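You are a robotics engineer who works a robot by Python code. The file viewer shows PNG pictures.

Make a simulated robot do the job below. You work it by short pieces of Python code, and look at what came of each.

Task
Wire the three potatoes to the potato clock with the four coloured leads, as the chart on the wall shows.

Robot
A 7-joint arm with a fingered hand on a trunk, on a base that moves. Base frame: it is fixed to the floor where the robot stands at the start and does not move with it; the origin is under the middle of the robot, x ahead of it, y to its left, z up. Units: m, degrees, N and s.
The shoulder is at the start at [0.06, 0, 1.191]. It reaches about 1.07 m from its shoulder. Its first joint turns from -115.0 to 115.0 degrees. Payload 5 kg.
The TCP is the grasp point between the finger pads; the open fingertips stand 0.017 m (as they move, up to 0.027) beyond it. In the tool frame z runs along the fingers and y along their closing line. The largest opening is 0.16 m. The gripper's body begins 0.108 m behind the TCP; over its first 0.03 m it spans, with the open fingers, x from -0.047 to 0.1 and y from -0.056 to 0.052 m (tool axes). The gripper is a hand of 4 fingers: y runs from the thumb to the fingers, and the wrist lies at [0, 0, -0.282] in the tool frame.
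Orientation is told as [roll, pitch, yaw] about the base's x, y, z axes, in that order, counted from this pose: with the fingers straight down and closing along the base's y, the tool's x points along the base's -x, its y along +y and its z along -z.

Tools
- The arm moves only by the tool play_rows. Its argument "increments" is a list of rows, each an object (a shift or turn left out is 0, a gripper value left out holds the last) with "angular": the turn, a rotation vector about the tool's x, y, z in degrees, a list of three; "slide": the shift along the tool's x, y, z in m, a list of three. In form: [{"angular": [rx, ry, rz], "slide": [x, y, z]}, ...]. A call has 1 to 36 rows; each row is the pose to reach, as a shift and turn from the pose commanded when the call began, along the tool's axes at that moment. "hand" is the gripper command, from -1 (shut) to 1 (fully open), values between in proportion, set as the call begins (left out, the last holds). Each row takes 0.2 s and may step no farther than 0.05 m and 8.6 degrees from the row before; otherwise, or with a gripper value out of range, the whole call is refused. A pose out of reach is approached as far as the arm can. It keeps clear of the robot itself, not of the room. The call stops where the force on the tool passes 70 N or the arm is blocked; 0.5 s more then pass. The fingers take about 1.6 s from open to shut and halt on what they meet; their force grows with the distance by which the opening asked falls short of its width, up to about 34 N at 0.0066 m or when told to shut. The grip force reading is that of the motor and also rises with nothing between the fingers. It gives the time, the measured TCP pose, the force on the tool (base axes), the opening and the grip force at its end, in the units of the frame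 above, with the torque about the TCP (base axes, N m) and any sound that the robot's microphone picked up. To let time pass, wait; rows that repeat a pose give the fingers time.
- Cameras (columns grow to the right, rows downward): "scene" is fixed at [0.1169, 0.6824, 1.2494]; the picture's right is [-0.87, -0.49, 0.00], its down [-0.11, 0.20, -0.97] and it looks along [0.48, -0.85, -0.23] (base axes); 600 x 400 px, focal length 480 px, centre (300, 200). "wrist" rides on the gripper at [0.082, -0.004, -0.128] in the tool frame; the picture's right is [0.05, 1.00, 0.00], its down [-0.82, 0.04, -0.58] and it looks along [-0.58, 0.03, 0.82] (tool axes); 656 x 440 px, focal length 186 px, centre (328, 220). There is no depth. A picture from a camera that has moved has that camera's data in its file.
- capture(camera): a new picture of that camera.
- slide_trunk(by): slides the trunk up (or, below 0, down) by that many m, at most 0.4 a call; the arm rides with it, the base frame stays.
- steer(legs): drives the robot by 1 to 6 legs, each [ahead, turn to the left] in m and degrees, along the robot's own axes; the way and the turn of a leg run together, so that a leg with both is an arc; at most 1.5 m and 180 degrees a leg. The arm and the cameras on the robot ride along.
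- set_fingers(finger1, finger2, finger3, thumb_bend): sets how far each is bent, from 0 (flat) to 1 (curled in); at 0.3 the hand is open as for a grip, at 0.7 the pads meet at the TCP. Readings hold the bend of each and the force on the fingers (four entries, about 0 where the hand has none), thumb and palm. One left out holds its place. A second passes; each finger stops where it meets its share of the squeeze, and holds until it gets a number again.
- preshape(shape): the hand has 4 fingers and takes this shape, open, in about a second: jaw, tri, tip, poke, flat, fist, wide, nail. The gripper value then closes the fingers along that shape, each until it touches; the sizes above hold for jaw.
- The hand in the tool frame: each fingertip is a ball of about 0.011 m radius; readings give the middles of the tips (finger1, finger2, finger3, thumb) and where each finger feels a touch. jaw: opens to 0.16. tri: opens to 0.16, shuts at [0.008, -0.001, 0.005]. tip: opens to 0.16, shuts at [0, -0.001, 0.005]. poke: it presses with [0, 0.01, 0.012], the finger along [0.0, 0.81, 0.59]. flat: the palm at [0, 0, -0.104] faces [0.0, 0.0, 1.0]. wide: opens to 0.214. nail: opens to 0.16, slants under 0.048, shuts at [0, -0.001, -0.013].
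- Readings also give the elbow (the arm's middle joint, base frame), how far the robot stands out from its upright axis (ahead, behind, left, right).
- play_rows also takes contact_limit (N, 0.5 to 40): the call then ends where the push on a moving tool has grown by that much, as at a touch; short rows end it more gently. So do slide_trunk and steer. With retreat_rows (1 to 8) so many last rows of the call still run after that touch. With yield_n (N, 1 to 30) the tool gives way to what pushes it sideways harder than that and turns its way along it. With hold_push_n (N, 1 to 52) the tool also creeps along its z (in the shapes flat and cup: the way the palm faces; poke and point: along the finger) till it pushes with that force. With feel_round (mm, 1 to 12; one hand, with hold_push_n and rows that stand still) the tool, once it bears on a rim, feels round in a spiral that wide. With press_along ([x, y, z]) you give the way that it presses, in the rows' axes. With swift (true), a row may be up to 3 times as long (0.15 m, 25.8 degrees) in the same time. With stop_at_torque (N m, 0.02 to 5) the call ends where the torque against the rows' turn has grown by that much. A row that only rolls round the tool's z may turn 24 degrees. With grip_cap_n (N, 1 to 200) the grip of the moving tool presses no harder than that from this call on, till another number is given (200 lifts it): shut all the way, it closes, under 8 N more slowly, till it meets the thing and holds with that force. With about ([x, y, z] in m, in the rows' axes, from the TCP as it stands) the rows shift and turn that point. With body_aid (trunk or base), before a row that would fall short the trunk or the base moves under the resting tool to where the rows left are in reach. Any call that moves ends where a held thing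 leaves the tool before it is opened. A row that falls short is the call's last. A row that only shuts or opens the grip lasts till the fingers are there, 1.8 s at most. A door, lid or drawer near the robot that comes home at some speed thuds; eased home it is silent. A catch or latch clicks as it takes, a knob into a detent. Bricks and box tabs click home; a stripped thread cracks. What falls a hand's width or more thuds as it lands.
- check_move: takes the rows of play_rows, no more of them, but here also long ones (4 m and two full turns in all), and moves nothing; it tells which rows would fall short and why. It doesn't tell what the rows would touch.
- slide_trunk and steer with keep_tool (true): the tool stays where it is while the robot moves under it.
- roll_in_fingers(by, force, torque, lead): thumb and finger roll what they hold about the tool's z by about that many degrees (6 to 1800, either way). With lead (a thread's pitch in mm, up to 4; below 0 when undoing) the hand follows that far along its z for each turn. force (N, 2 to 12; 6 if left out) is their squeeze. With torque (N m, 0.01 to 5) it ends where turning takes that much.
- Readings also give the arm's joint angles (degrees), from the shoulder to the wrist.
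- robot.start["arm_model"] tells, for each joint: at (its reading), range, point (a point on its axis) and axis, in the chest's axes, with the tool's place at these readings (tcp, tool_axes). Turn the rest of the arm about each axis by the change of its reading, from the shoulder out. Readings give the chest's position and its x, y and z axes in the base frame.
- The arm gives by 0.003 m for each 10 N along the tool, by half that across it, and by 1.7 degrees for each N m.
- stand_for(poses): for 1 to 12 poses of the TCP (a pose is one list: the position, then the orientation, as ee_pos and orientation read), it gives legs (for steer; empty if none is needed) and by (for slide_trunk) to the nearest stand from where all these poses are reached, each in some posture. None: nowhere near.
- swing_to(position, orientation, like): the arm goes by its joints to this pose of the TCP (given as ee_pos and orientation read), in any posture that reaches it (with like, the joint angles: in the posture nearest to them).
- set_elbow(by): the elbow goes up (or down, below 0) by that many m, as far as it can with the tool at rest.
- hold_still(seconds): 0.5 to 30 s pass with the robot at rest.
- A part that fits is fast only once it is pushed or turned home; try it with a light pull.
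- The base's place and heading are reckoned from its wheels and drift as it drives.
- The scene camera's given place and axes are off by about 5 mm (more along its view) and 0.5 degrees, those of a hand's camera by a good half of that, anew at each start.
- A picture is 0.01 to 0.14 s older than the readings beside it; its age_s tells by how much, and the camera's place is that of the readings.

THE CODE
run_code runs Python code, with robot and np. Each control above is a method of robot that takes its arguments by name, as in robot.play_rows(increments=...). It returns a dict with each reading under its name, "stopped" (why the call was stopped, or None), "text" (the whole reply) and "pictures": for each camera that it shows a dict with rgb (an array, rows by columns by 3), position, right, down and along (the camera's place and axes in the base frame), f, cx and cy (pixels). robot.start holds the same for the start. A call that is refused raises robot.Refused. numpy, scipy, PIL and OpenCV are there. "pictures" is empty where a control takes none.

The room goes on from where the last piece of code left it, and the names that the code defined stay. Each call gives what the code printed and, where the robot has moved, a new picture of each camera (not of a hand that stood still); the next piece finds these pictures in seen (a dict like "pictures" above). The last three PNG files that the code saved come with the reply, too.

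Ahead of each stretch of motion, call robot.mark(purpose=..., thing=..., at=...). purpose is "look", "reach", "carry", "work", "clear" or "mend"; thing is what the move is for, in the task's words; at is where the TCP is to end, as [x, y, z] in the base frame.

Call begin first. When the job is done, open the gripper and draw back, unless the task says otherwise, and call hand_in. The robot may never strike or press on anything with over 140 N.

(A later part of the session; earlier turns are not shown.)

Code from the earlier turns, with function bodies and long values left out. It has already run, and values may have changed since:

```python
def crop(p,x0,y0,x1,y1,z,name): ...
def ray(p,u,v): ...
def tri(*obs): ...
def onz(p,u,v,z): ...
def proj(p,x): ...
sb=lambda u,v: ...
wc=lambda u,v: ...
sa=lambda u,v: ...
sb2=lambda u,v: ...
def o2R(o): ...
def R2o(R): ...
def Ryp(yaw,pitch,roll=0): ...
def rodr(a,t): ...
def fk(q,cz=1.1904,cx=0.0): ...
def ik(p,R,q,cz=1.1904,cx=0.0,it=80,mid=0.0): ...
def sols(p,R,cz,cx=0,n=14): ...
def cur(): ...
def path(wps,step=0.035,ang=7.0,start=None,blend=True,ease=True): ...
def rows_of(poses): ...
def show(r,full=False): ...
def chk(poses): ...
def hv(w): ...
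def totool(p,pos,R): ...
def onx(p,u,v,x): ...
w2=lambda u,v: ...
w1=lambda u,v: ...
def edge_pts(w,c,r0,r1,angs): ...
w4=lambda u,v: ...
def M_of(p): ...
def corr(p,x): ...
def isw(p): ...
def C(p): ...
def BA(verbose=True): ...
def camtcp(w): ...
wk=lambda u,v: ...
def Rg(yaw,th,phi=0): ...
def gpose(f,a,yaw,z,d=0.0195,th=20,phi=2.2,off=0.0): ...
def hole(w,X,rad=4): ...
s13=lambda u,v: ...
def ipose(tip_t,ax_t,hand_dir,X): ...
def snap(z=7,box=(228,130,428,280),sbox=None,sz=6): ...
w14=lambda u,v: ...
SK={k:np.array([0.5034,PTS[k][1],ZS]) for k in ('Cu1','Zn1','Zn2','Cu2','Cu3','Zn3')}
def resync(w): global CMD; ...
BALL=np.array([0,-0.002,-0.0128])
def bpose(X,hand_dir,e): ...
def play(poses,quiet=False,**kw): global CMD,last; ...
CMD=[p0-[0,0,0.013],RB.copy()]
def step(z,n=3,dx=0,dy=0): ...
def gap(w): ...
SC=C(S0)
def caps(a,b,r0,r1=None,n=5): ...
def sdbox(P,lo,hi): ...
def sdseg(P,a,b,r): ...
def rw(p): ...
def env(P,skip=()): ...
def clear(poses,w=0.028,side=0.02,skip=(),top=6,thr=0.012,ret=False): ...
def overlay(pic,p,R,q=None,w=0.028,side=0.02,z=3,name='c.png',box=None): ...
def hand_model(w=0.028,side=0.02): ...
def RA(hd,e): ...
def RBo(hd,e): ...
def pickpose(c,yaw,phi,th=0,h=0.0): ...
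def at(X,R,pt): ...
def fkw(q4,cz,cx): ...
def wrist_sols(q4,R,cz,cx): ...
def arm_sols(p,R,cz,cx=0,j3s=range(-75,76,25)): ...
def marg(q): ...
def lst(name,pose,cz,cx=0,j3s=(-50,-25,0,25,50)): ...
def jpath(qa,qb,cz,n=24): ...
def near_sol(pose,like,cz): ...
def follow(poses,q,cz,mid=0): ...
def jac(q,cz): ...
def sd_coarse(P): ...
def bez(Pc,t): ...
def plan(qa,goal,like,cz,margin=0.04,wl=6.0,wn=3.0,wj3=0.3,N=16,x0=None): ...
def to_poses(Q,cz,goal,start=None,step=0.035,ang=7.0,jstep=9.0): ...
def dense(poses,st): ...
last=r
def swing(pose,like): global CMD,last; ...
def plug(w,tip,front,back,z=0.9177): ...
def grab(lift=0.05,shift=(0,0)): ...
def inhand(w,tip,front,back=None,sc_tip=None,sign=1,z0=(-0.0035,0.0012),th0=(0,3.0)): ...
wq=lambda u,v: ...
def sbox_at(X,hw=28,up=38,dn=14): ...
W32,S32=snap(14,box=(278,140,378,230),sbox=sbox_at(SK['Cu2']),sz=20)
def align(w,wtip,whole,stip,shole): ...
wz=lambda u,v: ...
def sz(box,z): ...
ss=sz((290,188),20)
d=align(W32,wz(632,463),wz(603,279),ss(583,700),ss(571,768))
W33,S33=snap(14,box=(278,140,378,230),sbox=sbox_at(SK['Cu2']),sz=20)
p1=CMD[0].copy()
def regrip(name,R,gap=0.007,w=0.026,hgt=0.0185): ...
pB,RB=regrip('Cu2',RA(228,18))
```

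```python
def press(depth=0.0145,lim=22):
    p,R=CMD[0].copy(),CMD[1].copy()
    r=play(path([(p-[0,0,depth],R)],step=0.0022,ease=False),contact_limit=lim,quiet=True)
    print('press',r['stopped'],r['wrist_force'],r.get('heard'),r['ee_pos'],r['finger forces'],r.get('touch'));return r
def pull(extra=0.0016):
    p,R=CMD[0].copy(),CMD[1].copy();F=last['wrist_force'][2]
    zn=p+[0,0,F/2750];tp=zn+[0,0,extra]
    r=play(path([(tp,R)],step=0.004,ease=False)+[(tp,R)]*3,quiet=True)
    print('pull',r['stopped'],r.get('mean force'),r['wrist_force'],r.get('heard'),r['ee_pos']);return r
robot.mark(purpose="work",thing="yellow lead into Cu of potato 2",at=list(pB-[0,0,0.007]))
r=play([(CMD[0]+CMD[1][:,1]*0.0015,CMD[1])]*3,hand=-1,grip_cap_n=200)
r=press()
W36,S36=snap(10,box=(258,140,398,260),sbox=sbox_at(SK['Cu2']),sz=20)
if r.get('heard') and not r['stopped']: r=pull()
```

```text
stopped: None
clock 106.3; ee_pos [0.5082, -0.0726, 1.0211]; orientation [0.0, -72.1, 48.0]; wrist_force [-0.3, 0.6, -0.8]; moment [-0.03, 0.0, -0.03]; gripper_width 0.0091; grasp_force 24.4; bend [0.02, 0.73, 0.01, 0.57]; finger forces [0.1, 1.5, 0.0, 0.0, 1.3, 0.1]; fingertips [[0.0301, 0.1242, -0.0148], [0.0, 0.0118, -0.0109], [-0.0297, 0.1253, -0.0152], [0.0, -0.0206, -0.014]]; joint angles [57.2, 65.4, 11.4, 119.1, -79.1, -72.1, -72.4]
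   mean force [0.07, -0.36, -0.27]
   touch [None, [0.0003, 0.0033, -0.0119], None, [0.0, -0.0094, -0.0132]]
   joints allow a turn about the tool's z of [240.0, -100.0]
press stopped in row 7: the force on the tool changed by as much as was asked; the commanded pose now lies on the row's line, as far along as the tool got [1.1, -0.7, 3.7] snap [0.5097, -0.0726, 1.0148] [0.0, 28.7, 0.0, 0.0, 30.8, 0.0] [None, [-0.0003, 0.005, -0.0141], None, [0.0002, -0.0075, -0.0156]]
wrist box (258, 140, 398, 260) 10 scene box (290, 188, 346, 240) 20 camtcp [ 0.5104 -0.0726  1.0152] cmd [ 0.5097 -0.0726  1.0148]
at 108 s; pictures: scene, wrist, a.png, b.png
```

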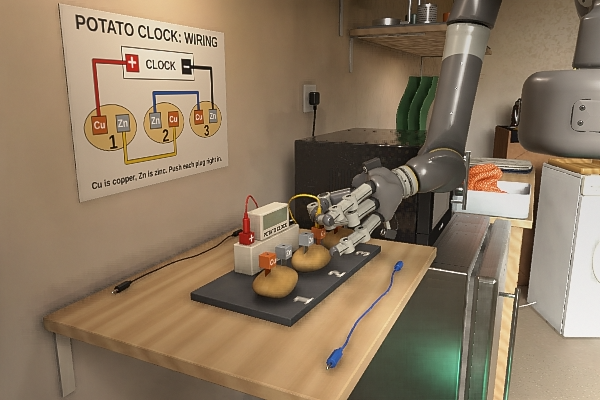

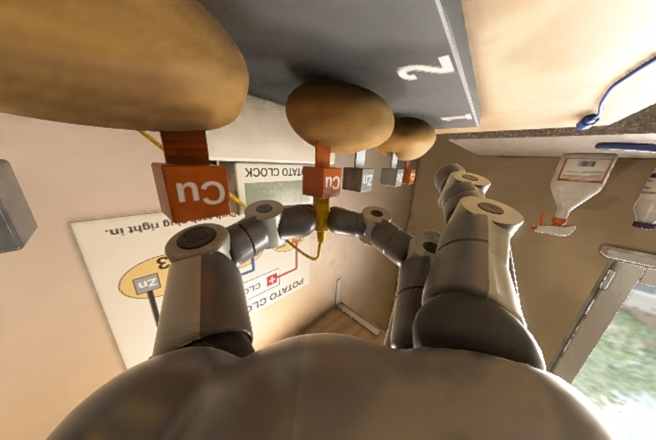

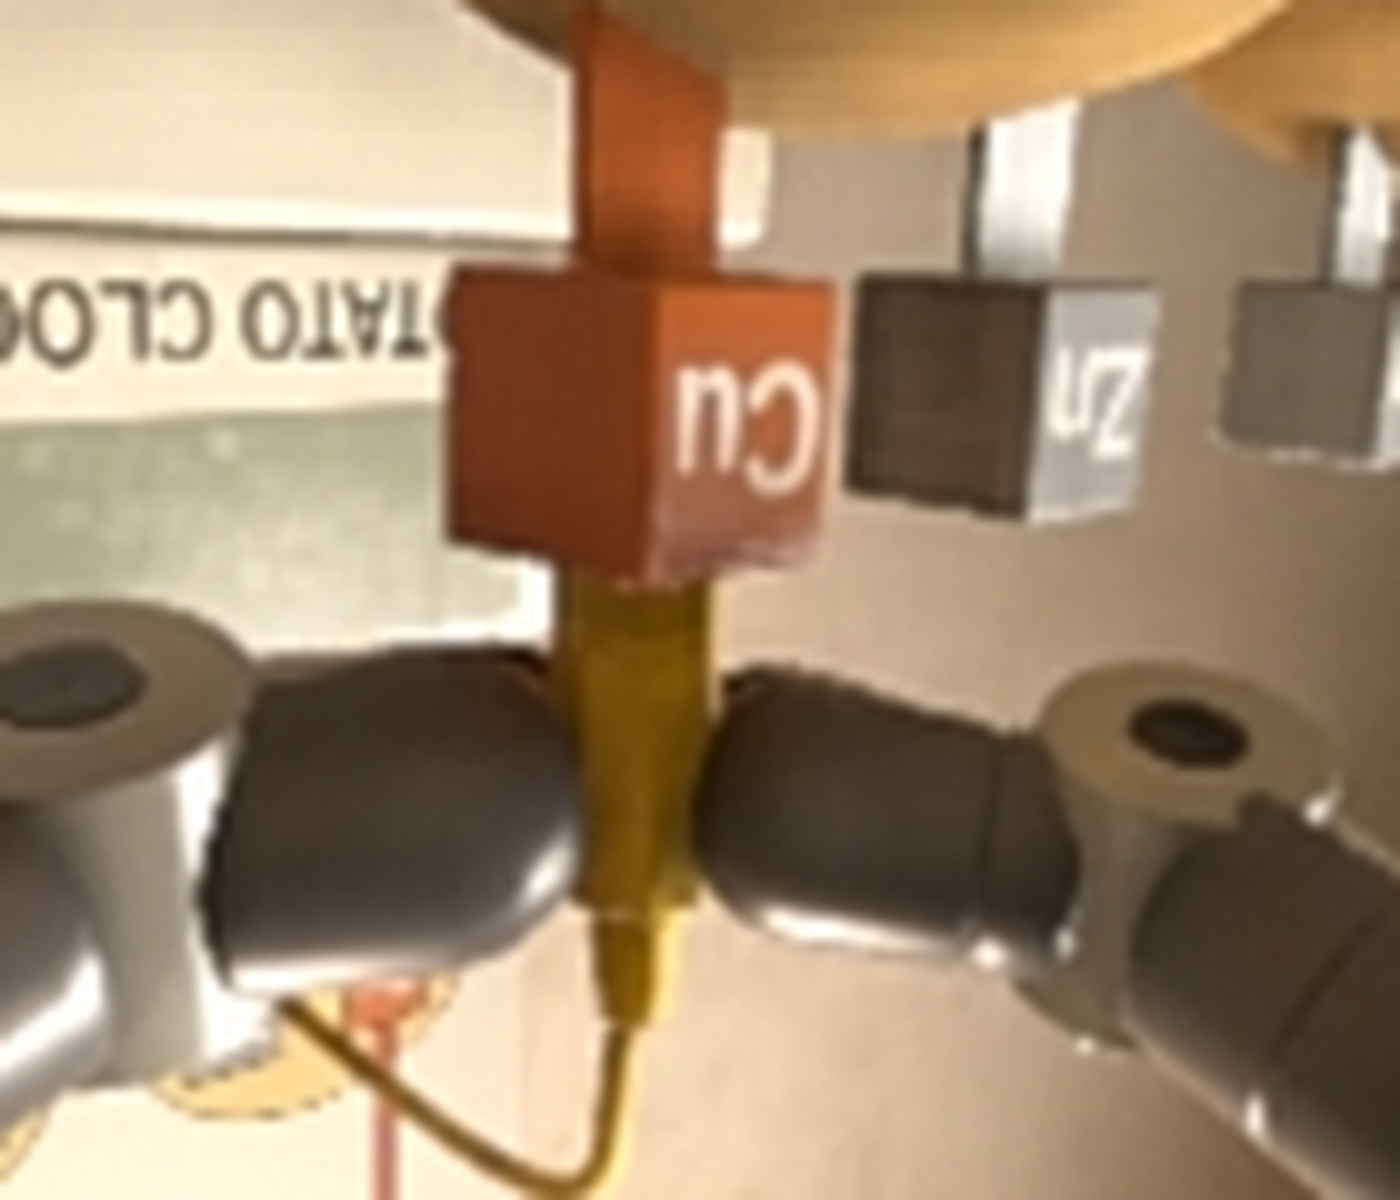

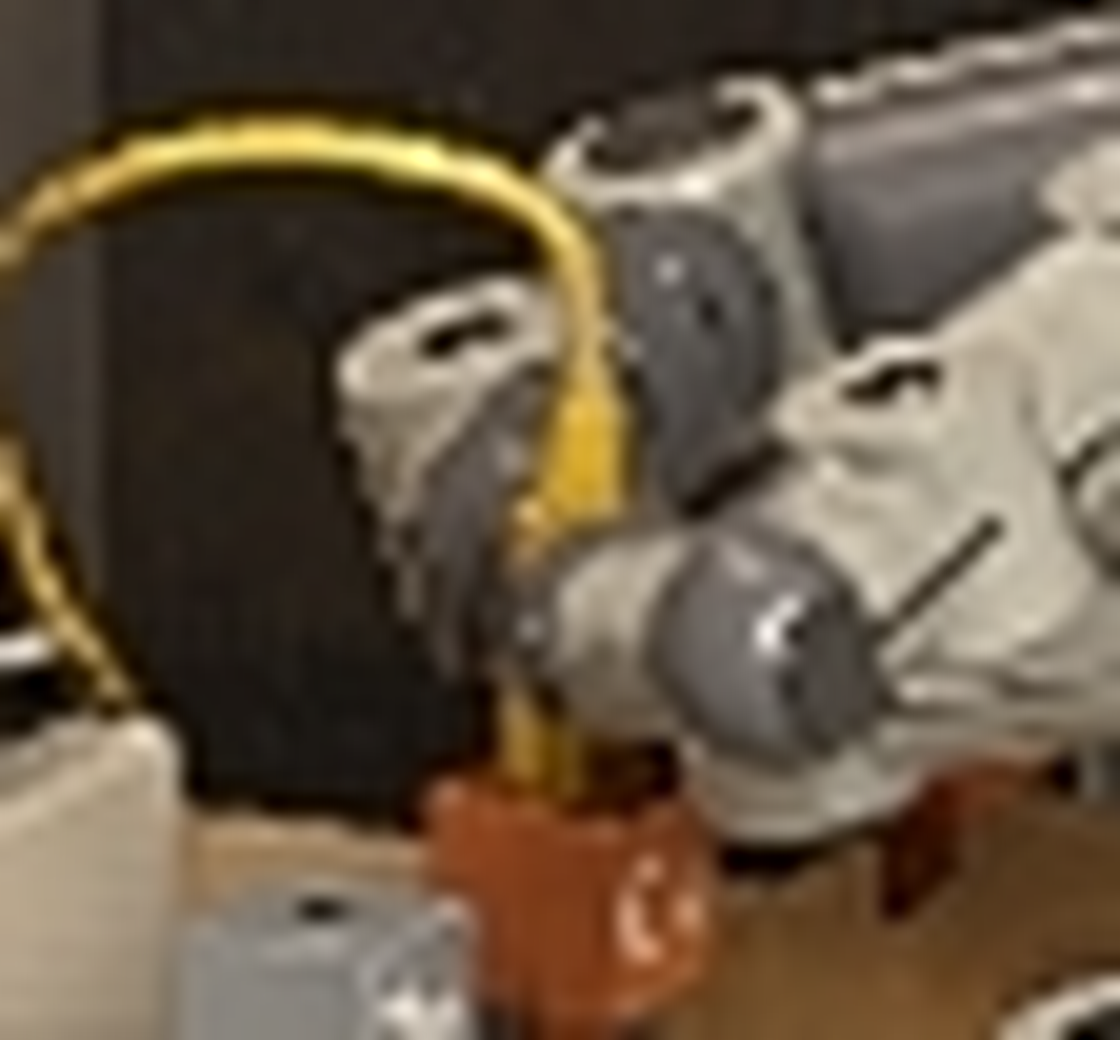

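```python
import inspect
robot.mark(purpose='work',thing='yellow lead plug in Cu2',at=[float(v) for v in CMD[0]])
r=pull()
w,sc=snap(10,box=(258,140,398,230),sbox=sbox_at(SK['Cu2']),sz=16)
```

```text
pull None [3.38, -1.23, 0.47] [3.3, -1.0, 0.7] None [0.5092, -0.0729, 1.0153]
wrist box (258, 140, 398, 230) 10 scene box (290, 188, 346, 240) 16 camtcp [ 0.5103 -0.0714  1.0158] cmd [ 0.5097 -0.0726  1.0177]
at 109 s; pictures: scene, wrist, a.png, b.png
```

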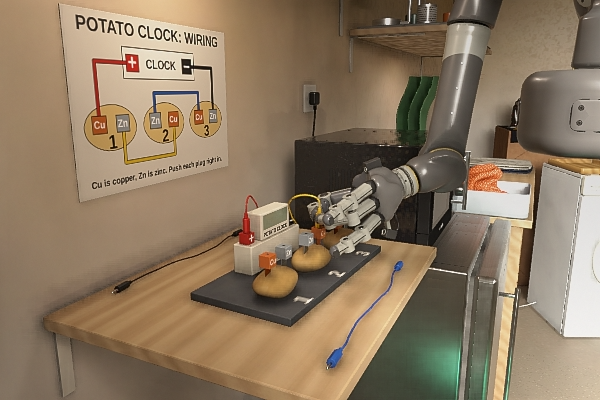

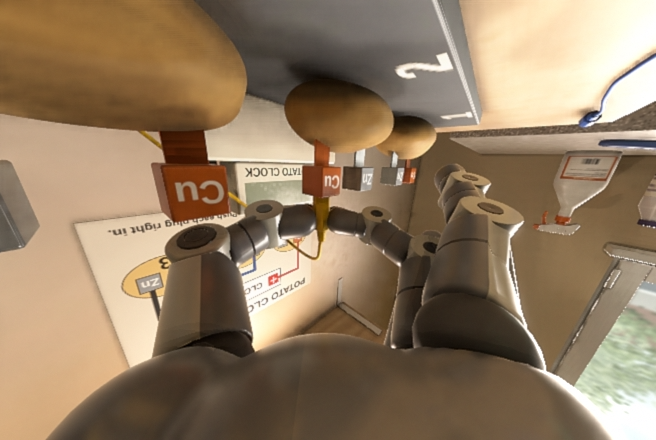

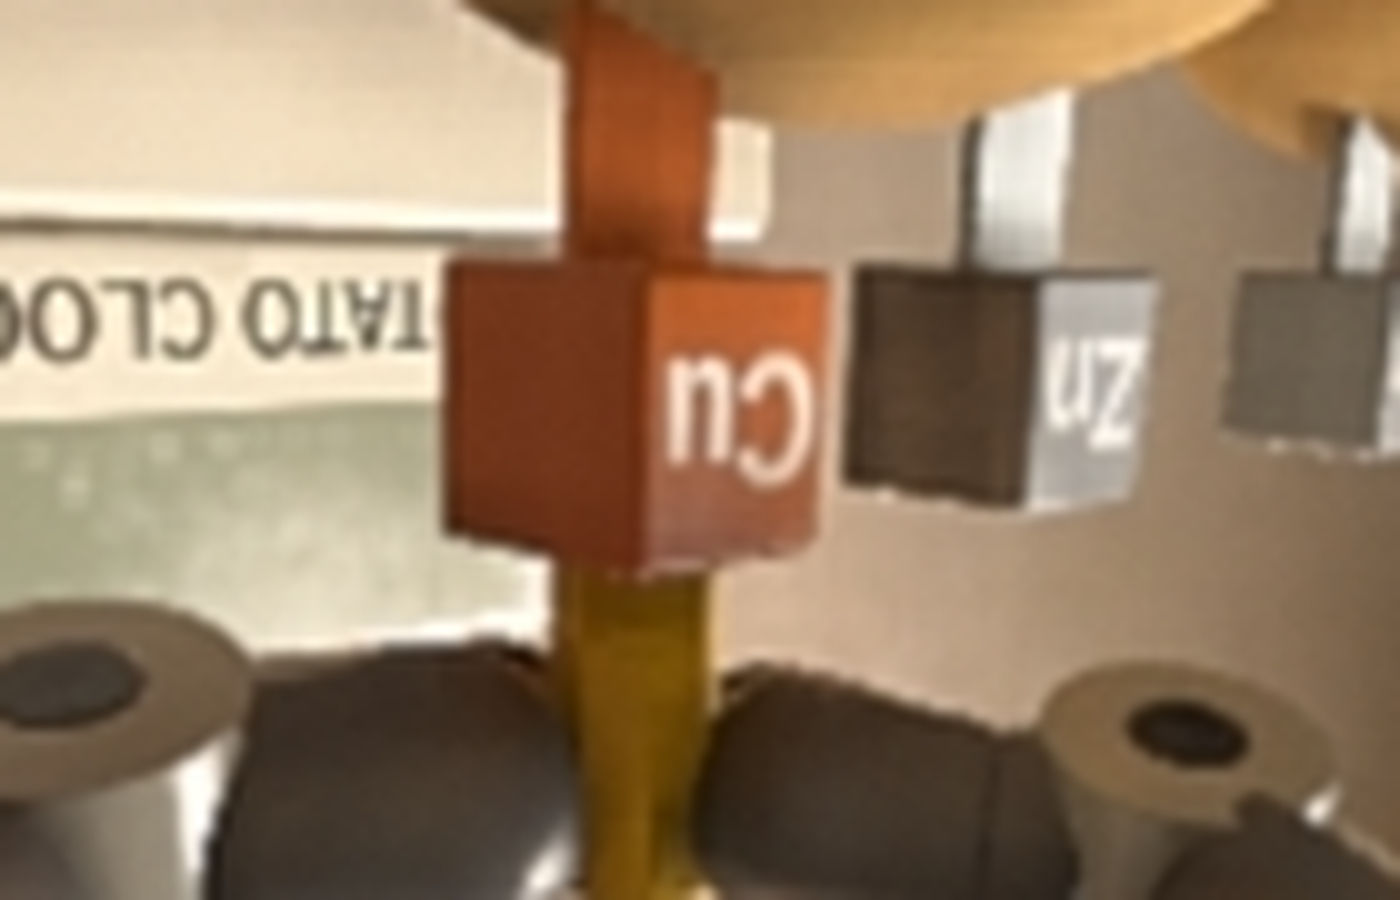

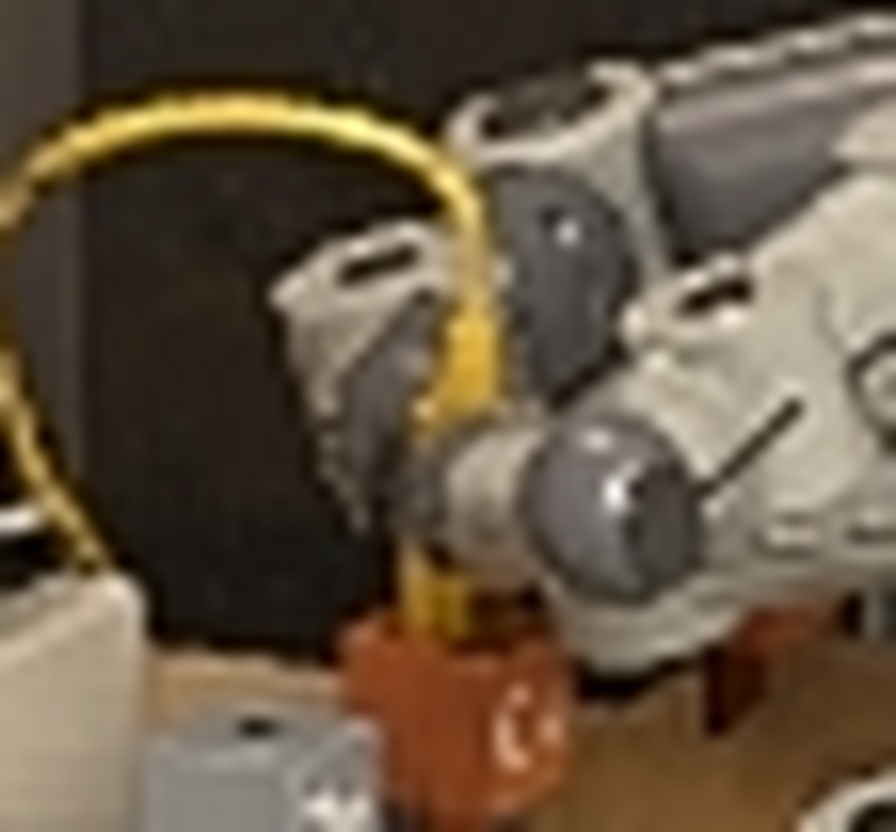

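```python
r=pull(0.002)
w,sc=snap(10,box=(258,140,398,230),sbox=sbox_at(SK['Cu2']),sz=16)
```

```text
pull None [1.93, -0.22, -1.58] [2.2, -0.4, -1.7] None [0.5089, -0.0719, 1.0151]
wrist box (258, 140, 398, 230) 10 scene box (290, 188, 346, 240) 16 camtcp [ 0.5098 -0.0717  1.0161] cmd [ 0.5097 -0.0726  1.02  ]
at 110 s; pictures: scene, wrist, a.png, b.png
```

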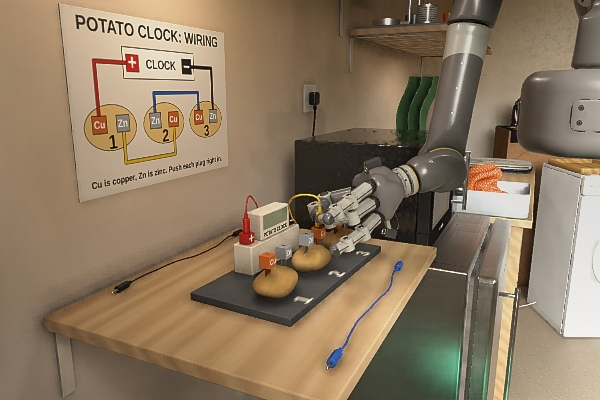

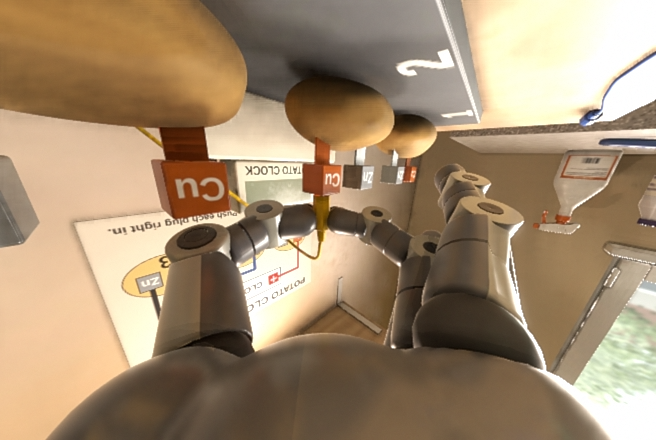

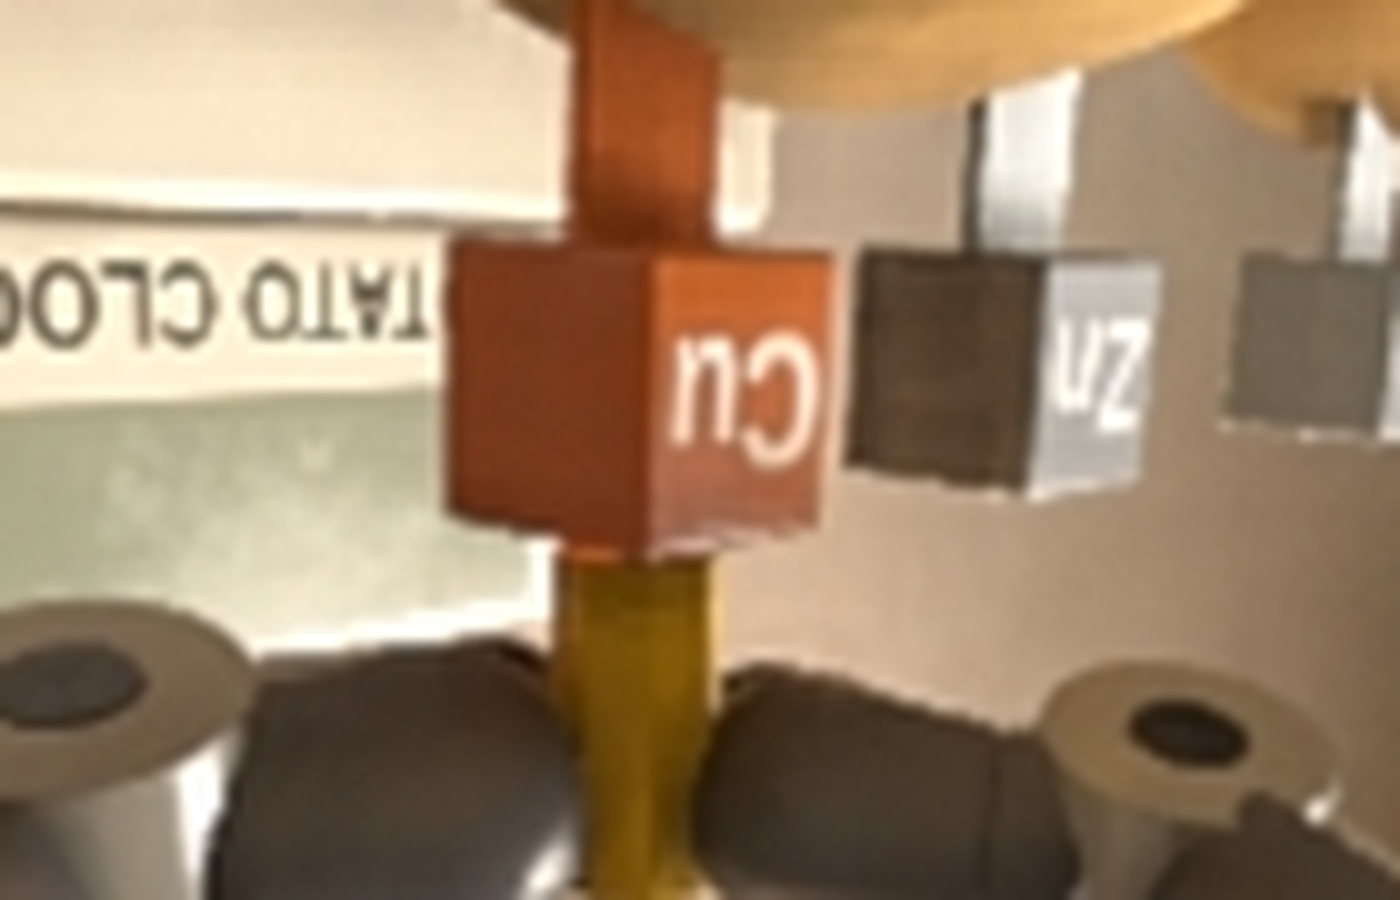

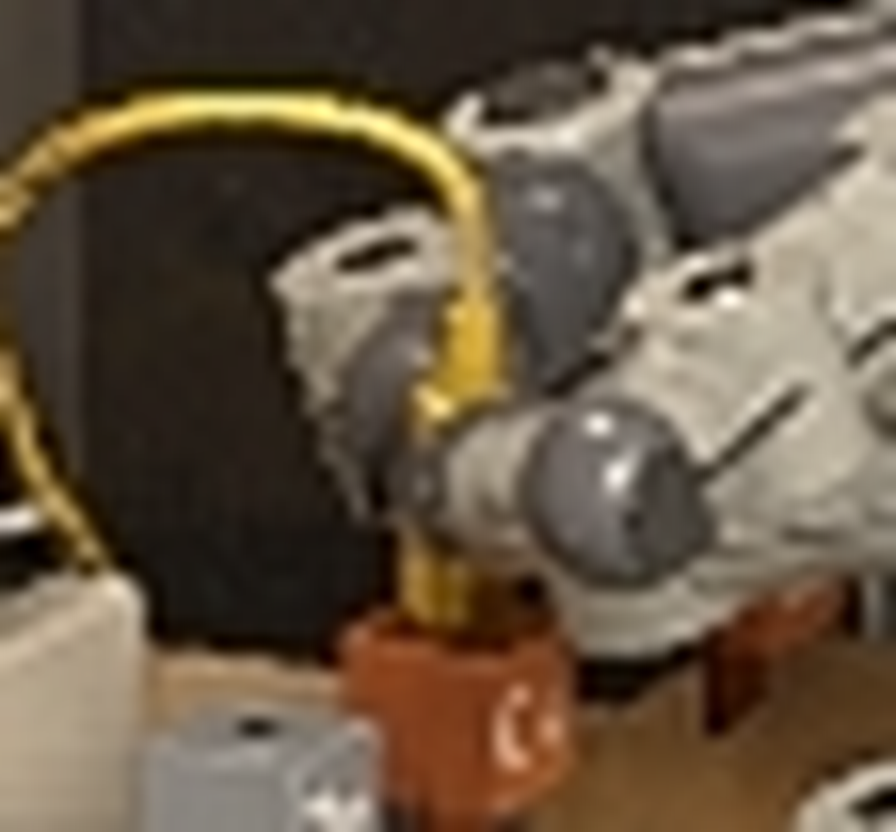

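```python
p,R=CMD[0].copy(),CMD[1].copy()
tp=p+[0.0007,-0.0001,0.016]
robot.mark(purpose='work',thing='yellow lead plug in Cu2',at=[float(v) for v in tp])
r=play(path([(tp,R)],step=0.004,ease=False),contact_limit=3.5)
w,sc=snap(14,box=(278,140,378,230),sbox=sbox_at(SK['Cu2']),sz=16)
```

```text
stopped: None
clock 111.6; ee_pos [0.5085, -0.0716, 1.034]; orientation [0.3, -72.3, 47.8]; wrist_force [-0.1, 0.4, -0.3]; moment [-0.01, 0.0, 0.06]; gripper_width 0.0069; grasp_force 34.2; bend [0.27, 0.74, 0.19, 0.88]; finger forces [0.0, 29.3, 0.0, 0.0, 29.4, 0.1]; fingertips [[0.0298, 0.094, 0.005], [0.0005, 0.0127, -0.0126], [-0.0305, 0.1018, 0.0018], [-0.0001, -0.0169, -0.0149]]; joint angles [57.4, 63.4, 11.7, 120.2, -79.3, -72.3, -71.3]
   touch [None, [-0.0001, 0.0056, -0.0127], None, [-0.0004, -0.0077, -0.0148]]
   joints allow a turn about the tool's z of [240.0, -100.0]
   heard pop
wrist box (278, 140, 378, 230) 14 scene box (290, 188, 346, 240) 16 camtcp [ 0.51   -0.0712  1.0367] cmd [ 0.5104 -0.0727  1.036 ]
at 112 s; pictures: scene, wrist, a.png, b.png
```

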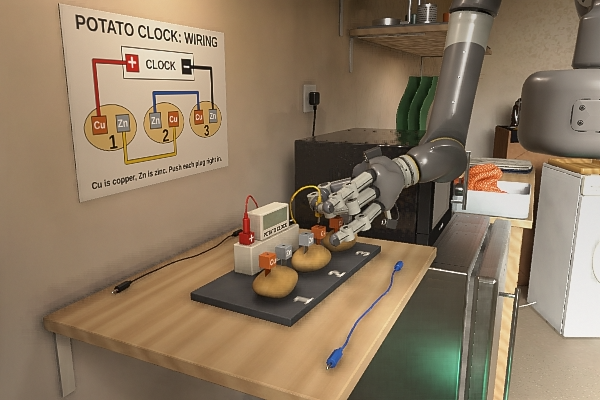

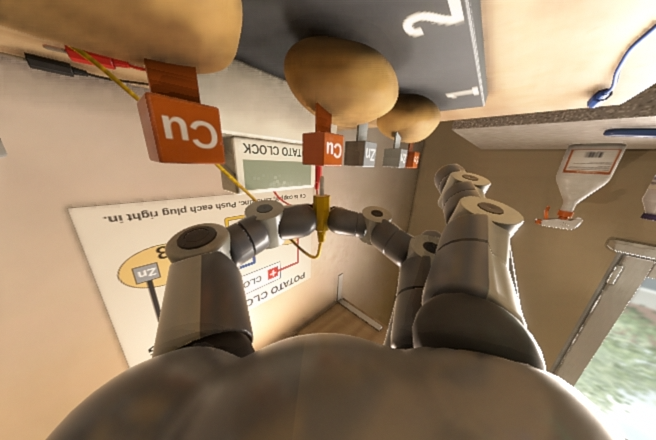

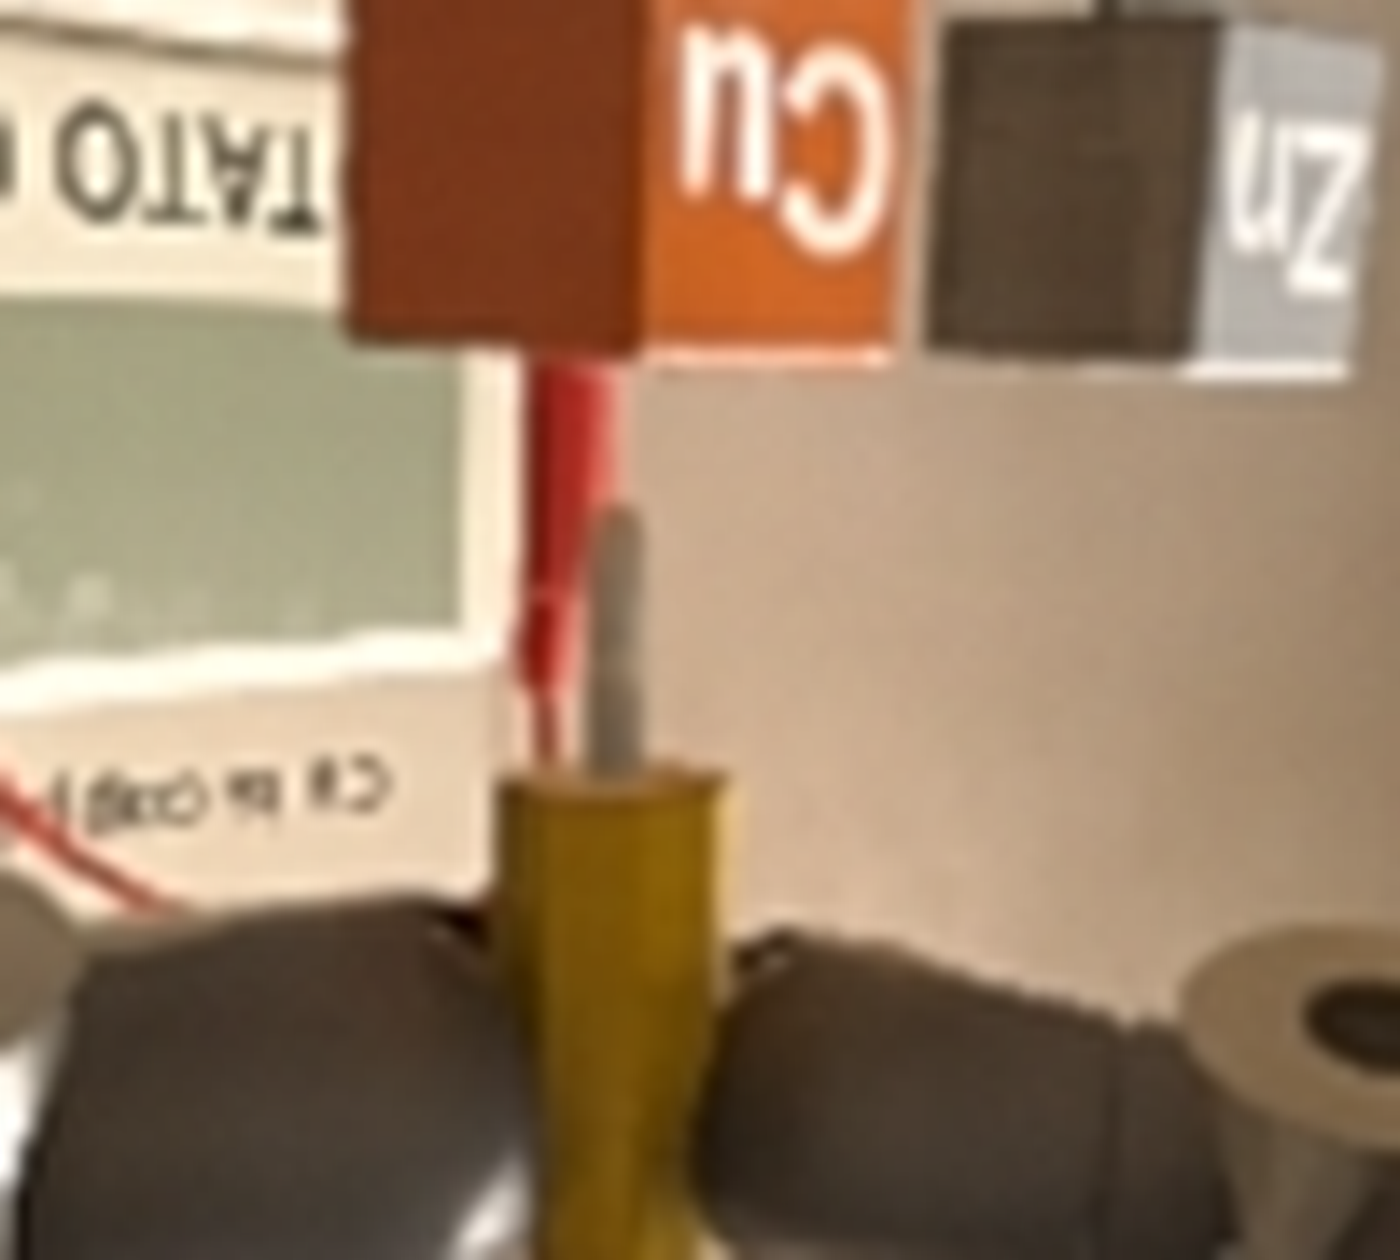

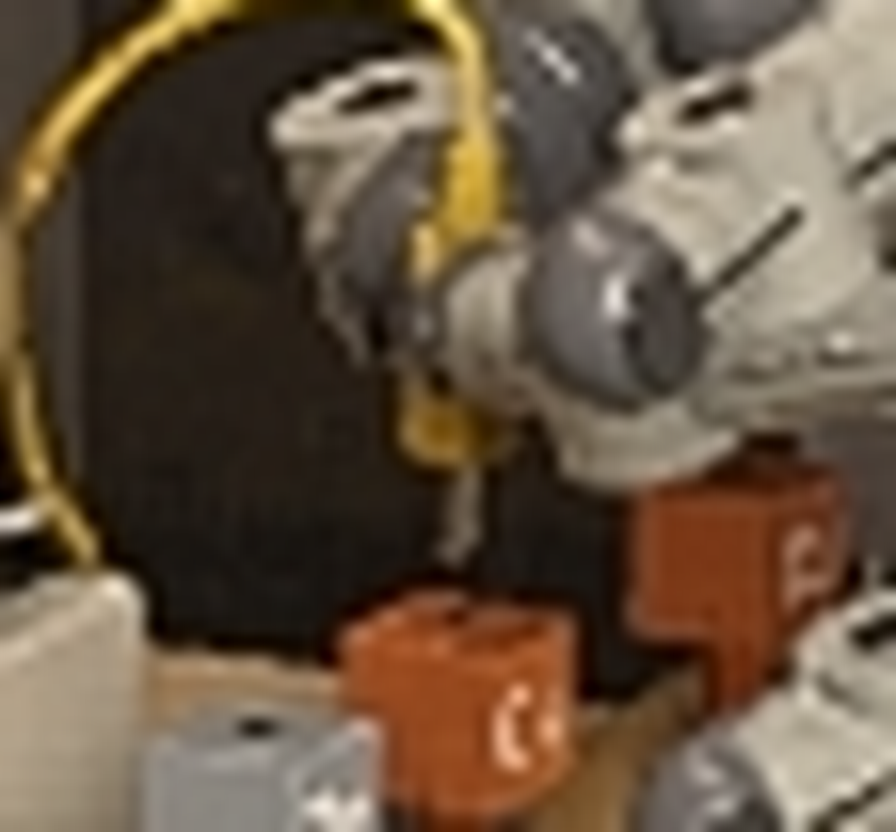

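```python
p,R=CMD[0].copy(),CMD[1].copy()
robot.mark(purpose='work',thing='yellow lead plug in Cu2',at=[float(v) for v in p-[0,0,0.02]])
ps=path([(p-[0,0,0.0265],R)],step=0.003,ease=False)
r=play(ps+[ps[-1]],contact_limit=28)
print(r['text'][:600])
w,sc=snap(14,box=(278,140,378,230),sbox=sbox_at(SK['Cu2']),sz=16)
```

```text
stopped: None
clock 113.8; ee_pos [0.5086, -0.0713, 1.0136]; orientation [-0.9, -72.3, 49.3]; wrist_force [3.3, -0.2, 19.4]; moment [-0.24, 0.18, 0.06]; gripper_width 0.0073; grasp_force 34.0; bend [0.27, 0.74, 0.19, 0.88]; finger forces [0.1, 28.9, 0.0, 0.0, 32.2, 0.0]; fingertips [[0.0298, 0.094, 0.005], [0.0005, 0.0127, -0.0126], [-0.0305, 0.1018, 0.0018], [-0.0001, -0.0169, -0.0149]]; joint angles [56.9, 66.7, 11.1, 117.8, -79.2, -72.4, -72.7]
   touch [None, [-0.0002, 0.005, -0.0138], None, [0.0008, -0.0078, -0.0149]]
   joints allow a turn about the tool's z of [240.0, -100.0]
   heard snap
clock: 113.8
ee_pos: [0.5086, -0.0713, 1.0136]
orientation: [-0.9, -72.3, 49.3]
wrist_force: [3.3, -0.2, 19.4]
moment: [-0.24, 0.18, 0.06]
gripper_width: 0.0073
grasp_force: 34.0
shape: nail
bend: [0.27, 0.74, 0.19, 0.88]
finger forces: [0.1, 28.9, 0.0, 0.0, 32.2, 0.0]
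fingertips: [[0.0298, 0.094, 0.005], [0.0005, 0.0127, -0.0126], [-0.0305, 0.1018, 0.0018], [-0.0001, -0.0169, -0.0149]]
touch: [-, [-0.0002, 0.005, -0.0138], -, [0.0008, -0.0078, -0.0149]]
joint angles: [56.9, 66.7, 11.1, 117.8, -79.2, -72.4, -72.7]
elbow: [0.2705, -0.3052, 1.4882]
joints allow a turn about the tool's z of: [240
wrist box (278, 140, 378, 230) 14 scene box (290, 188, 346, 240) 16 camtcp [ 0.5103 -0.0716  1.0151] cmd [ 0.5104 -0.0727  1.0095]
at 114 s; pictures: scene, wrist, a.png, b.png
```

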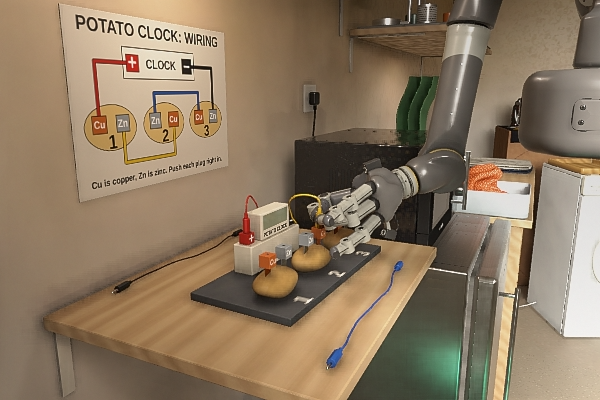

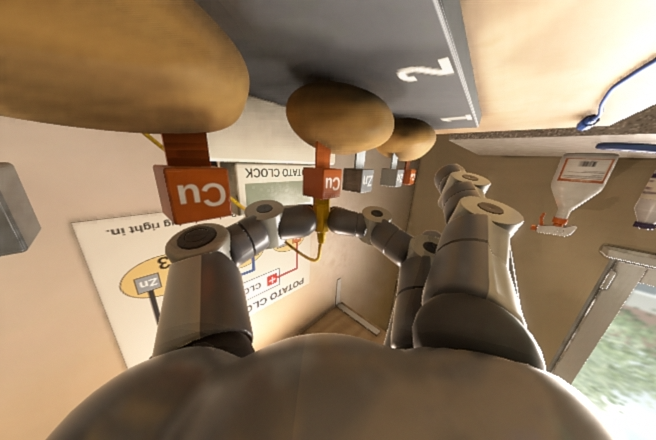

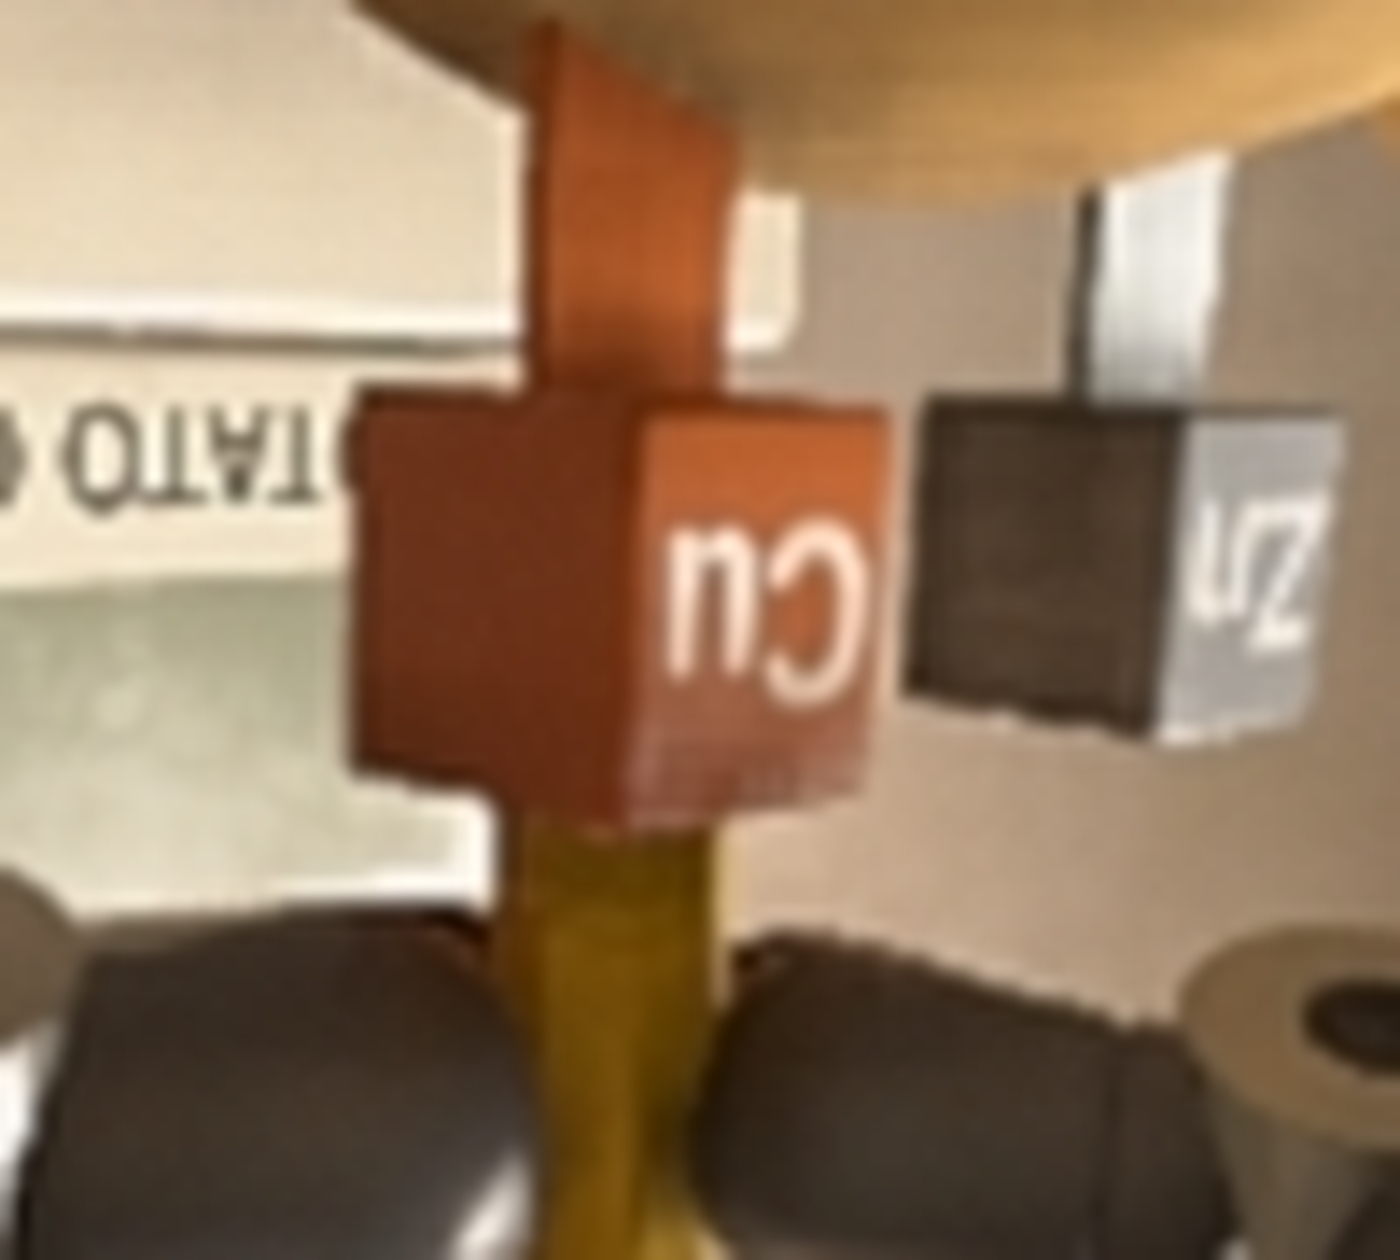

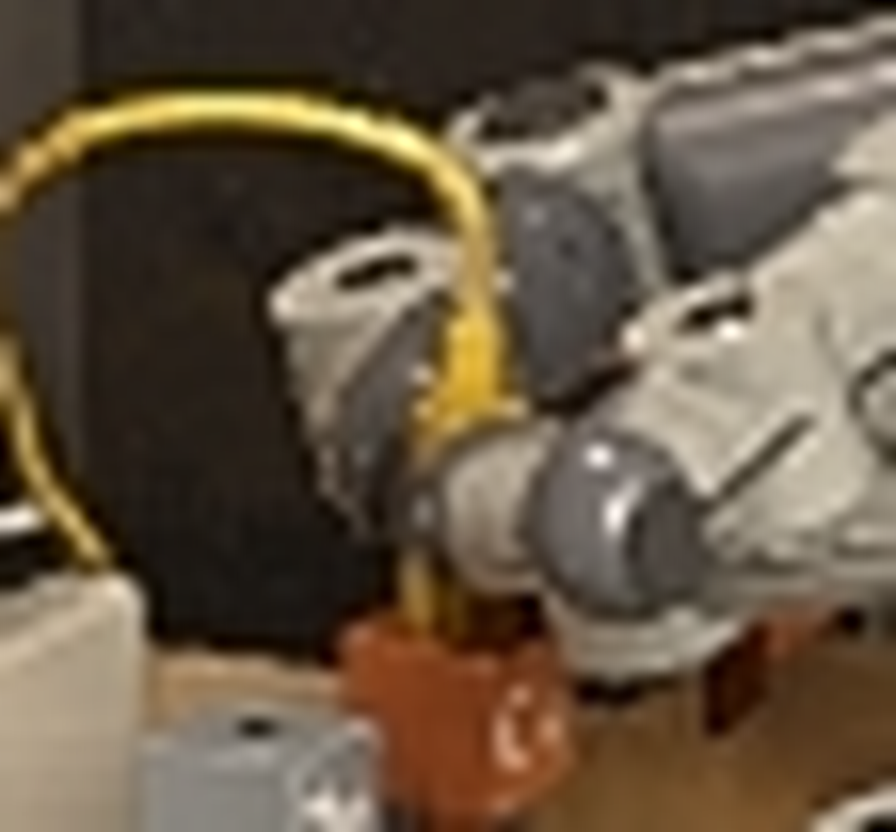

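```python
r=pull(0.002)
w,sc=snap(14,box=(278,140,378,230),sbox=sbox_at(SK['Cu2']),sz=16)
```

```text
pull None [2.72, -0.51, -7.04] [2.9, -0.6, -6.9] None [0.5075, -0.0722, 1.0144]
wrist box (278, 140, 378, 230) 14 scene box (290, 188, 346, 240) 16 camtcp [ 0.5088 -0.0719  1.0156] cmd [ 0.5104 -0.0727  1.0186]
at 115 s; pictures: scene, wrist, a.png, b.png
```

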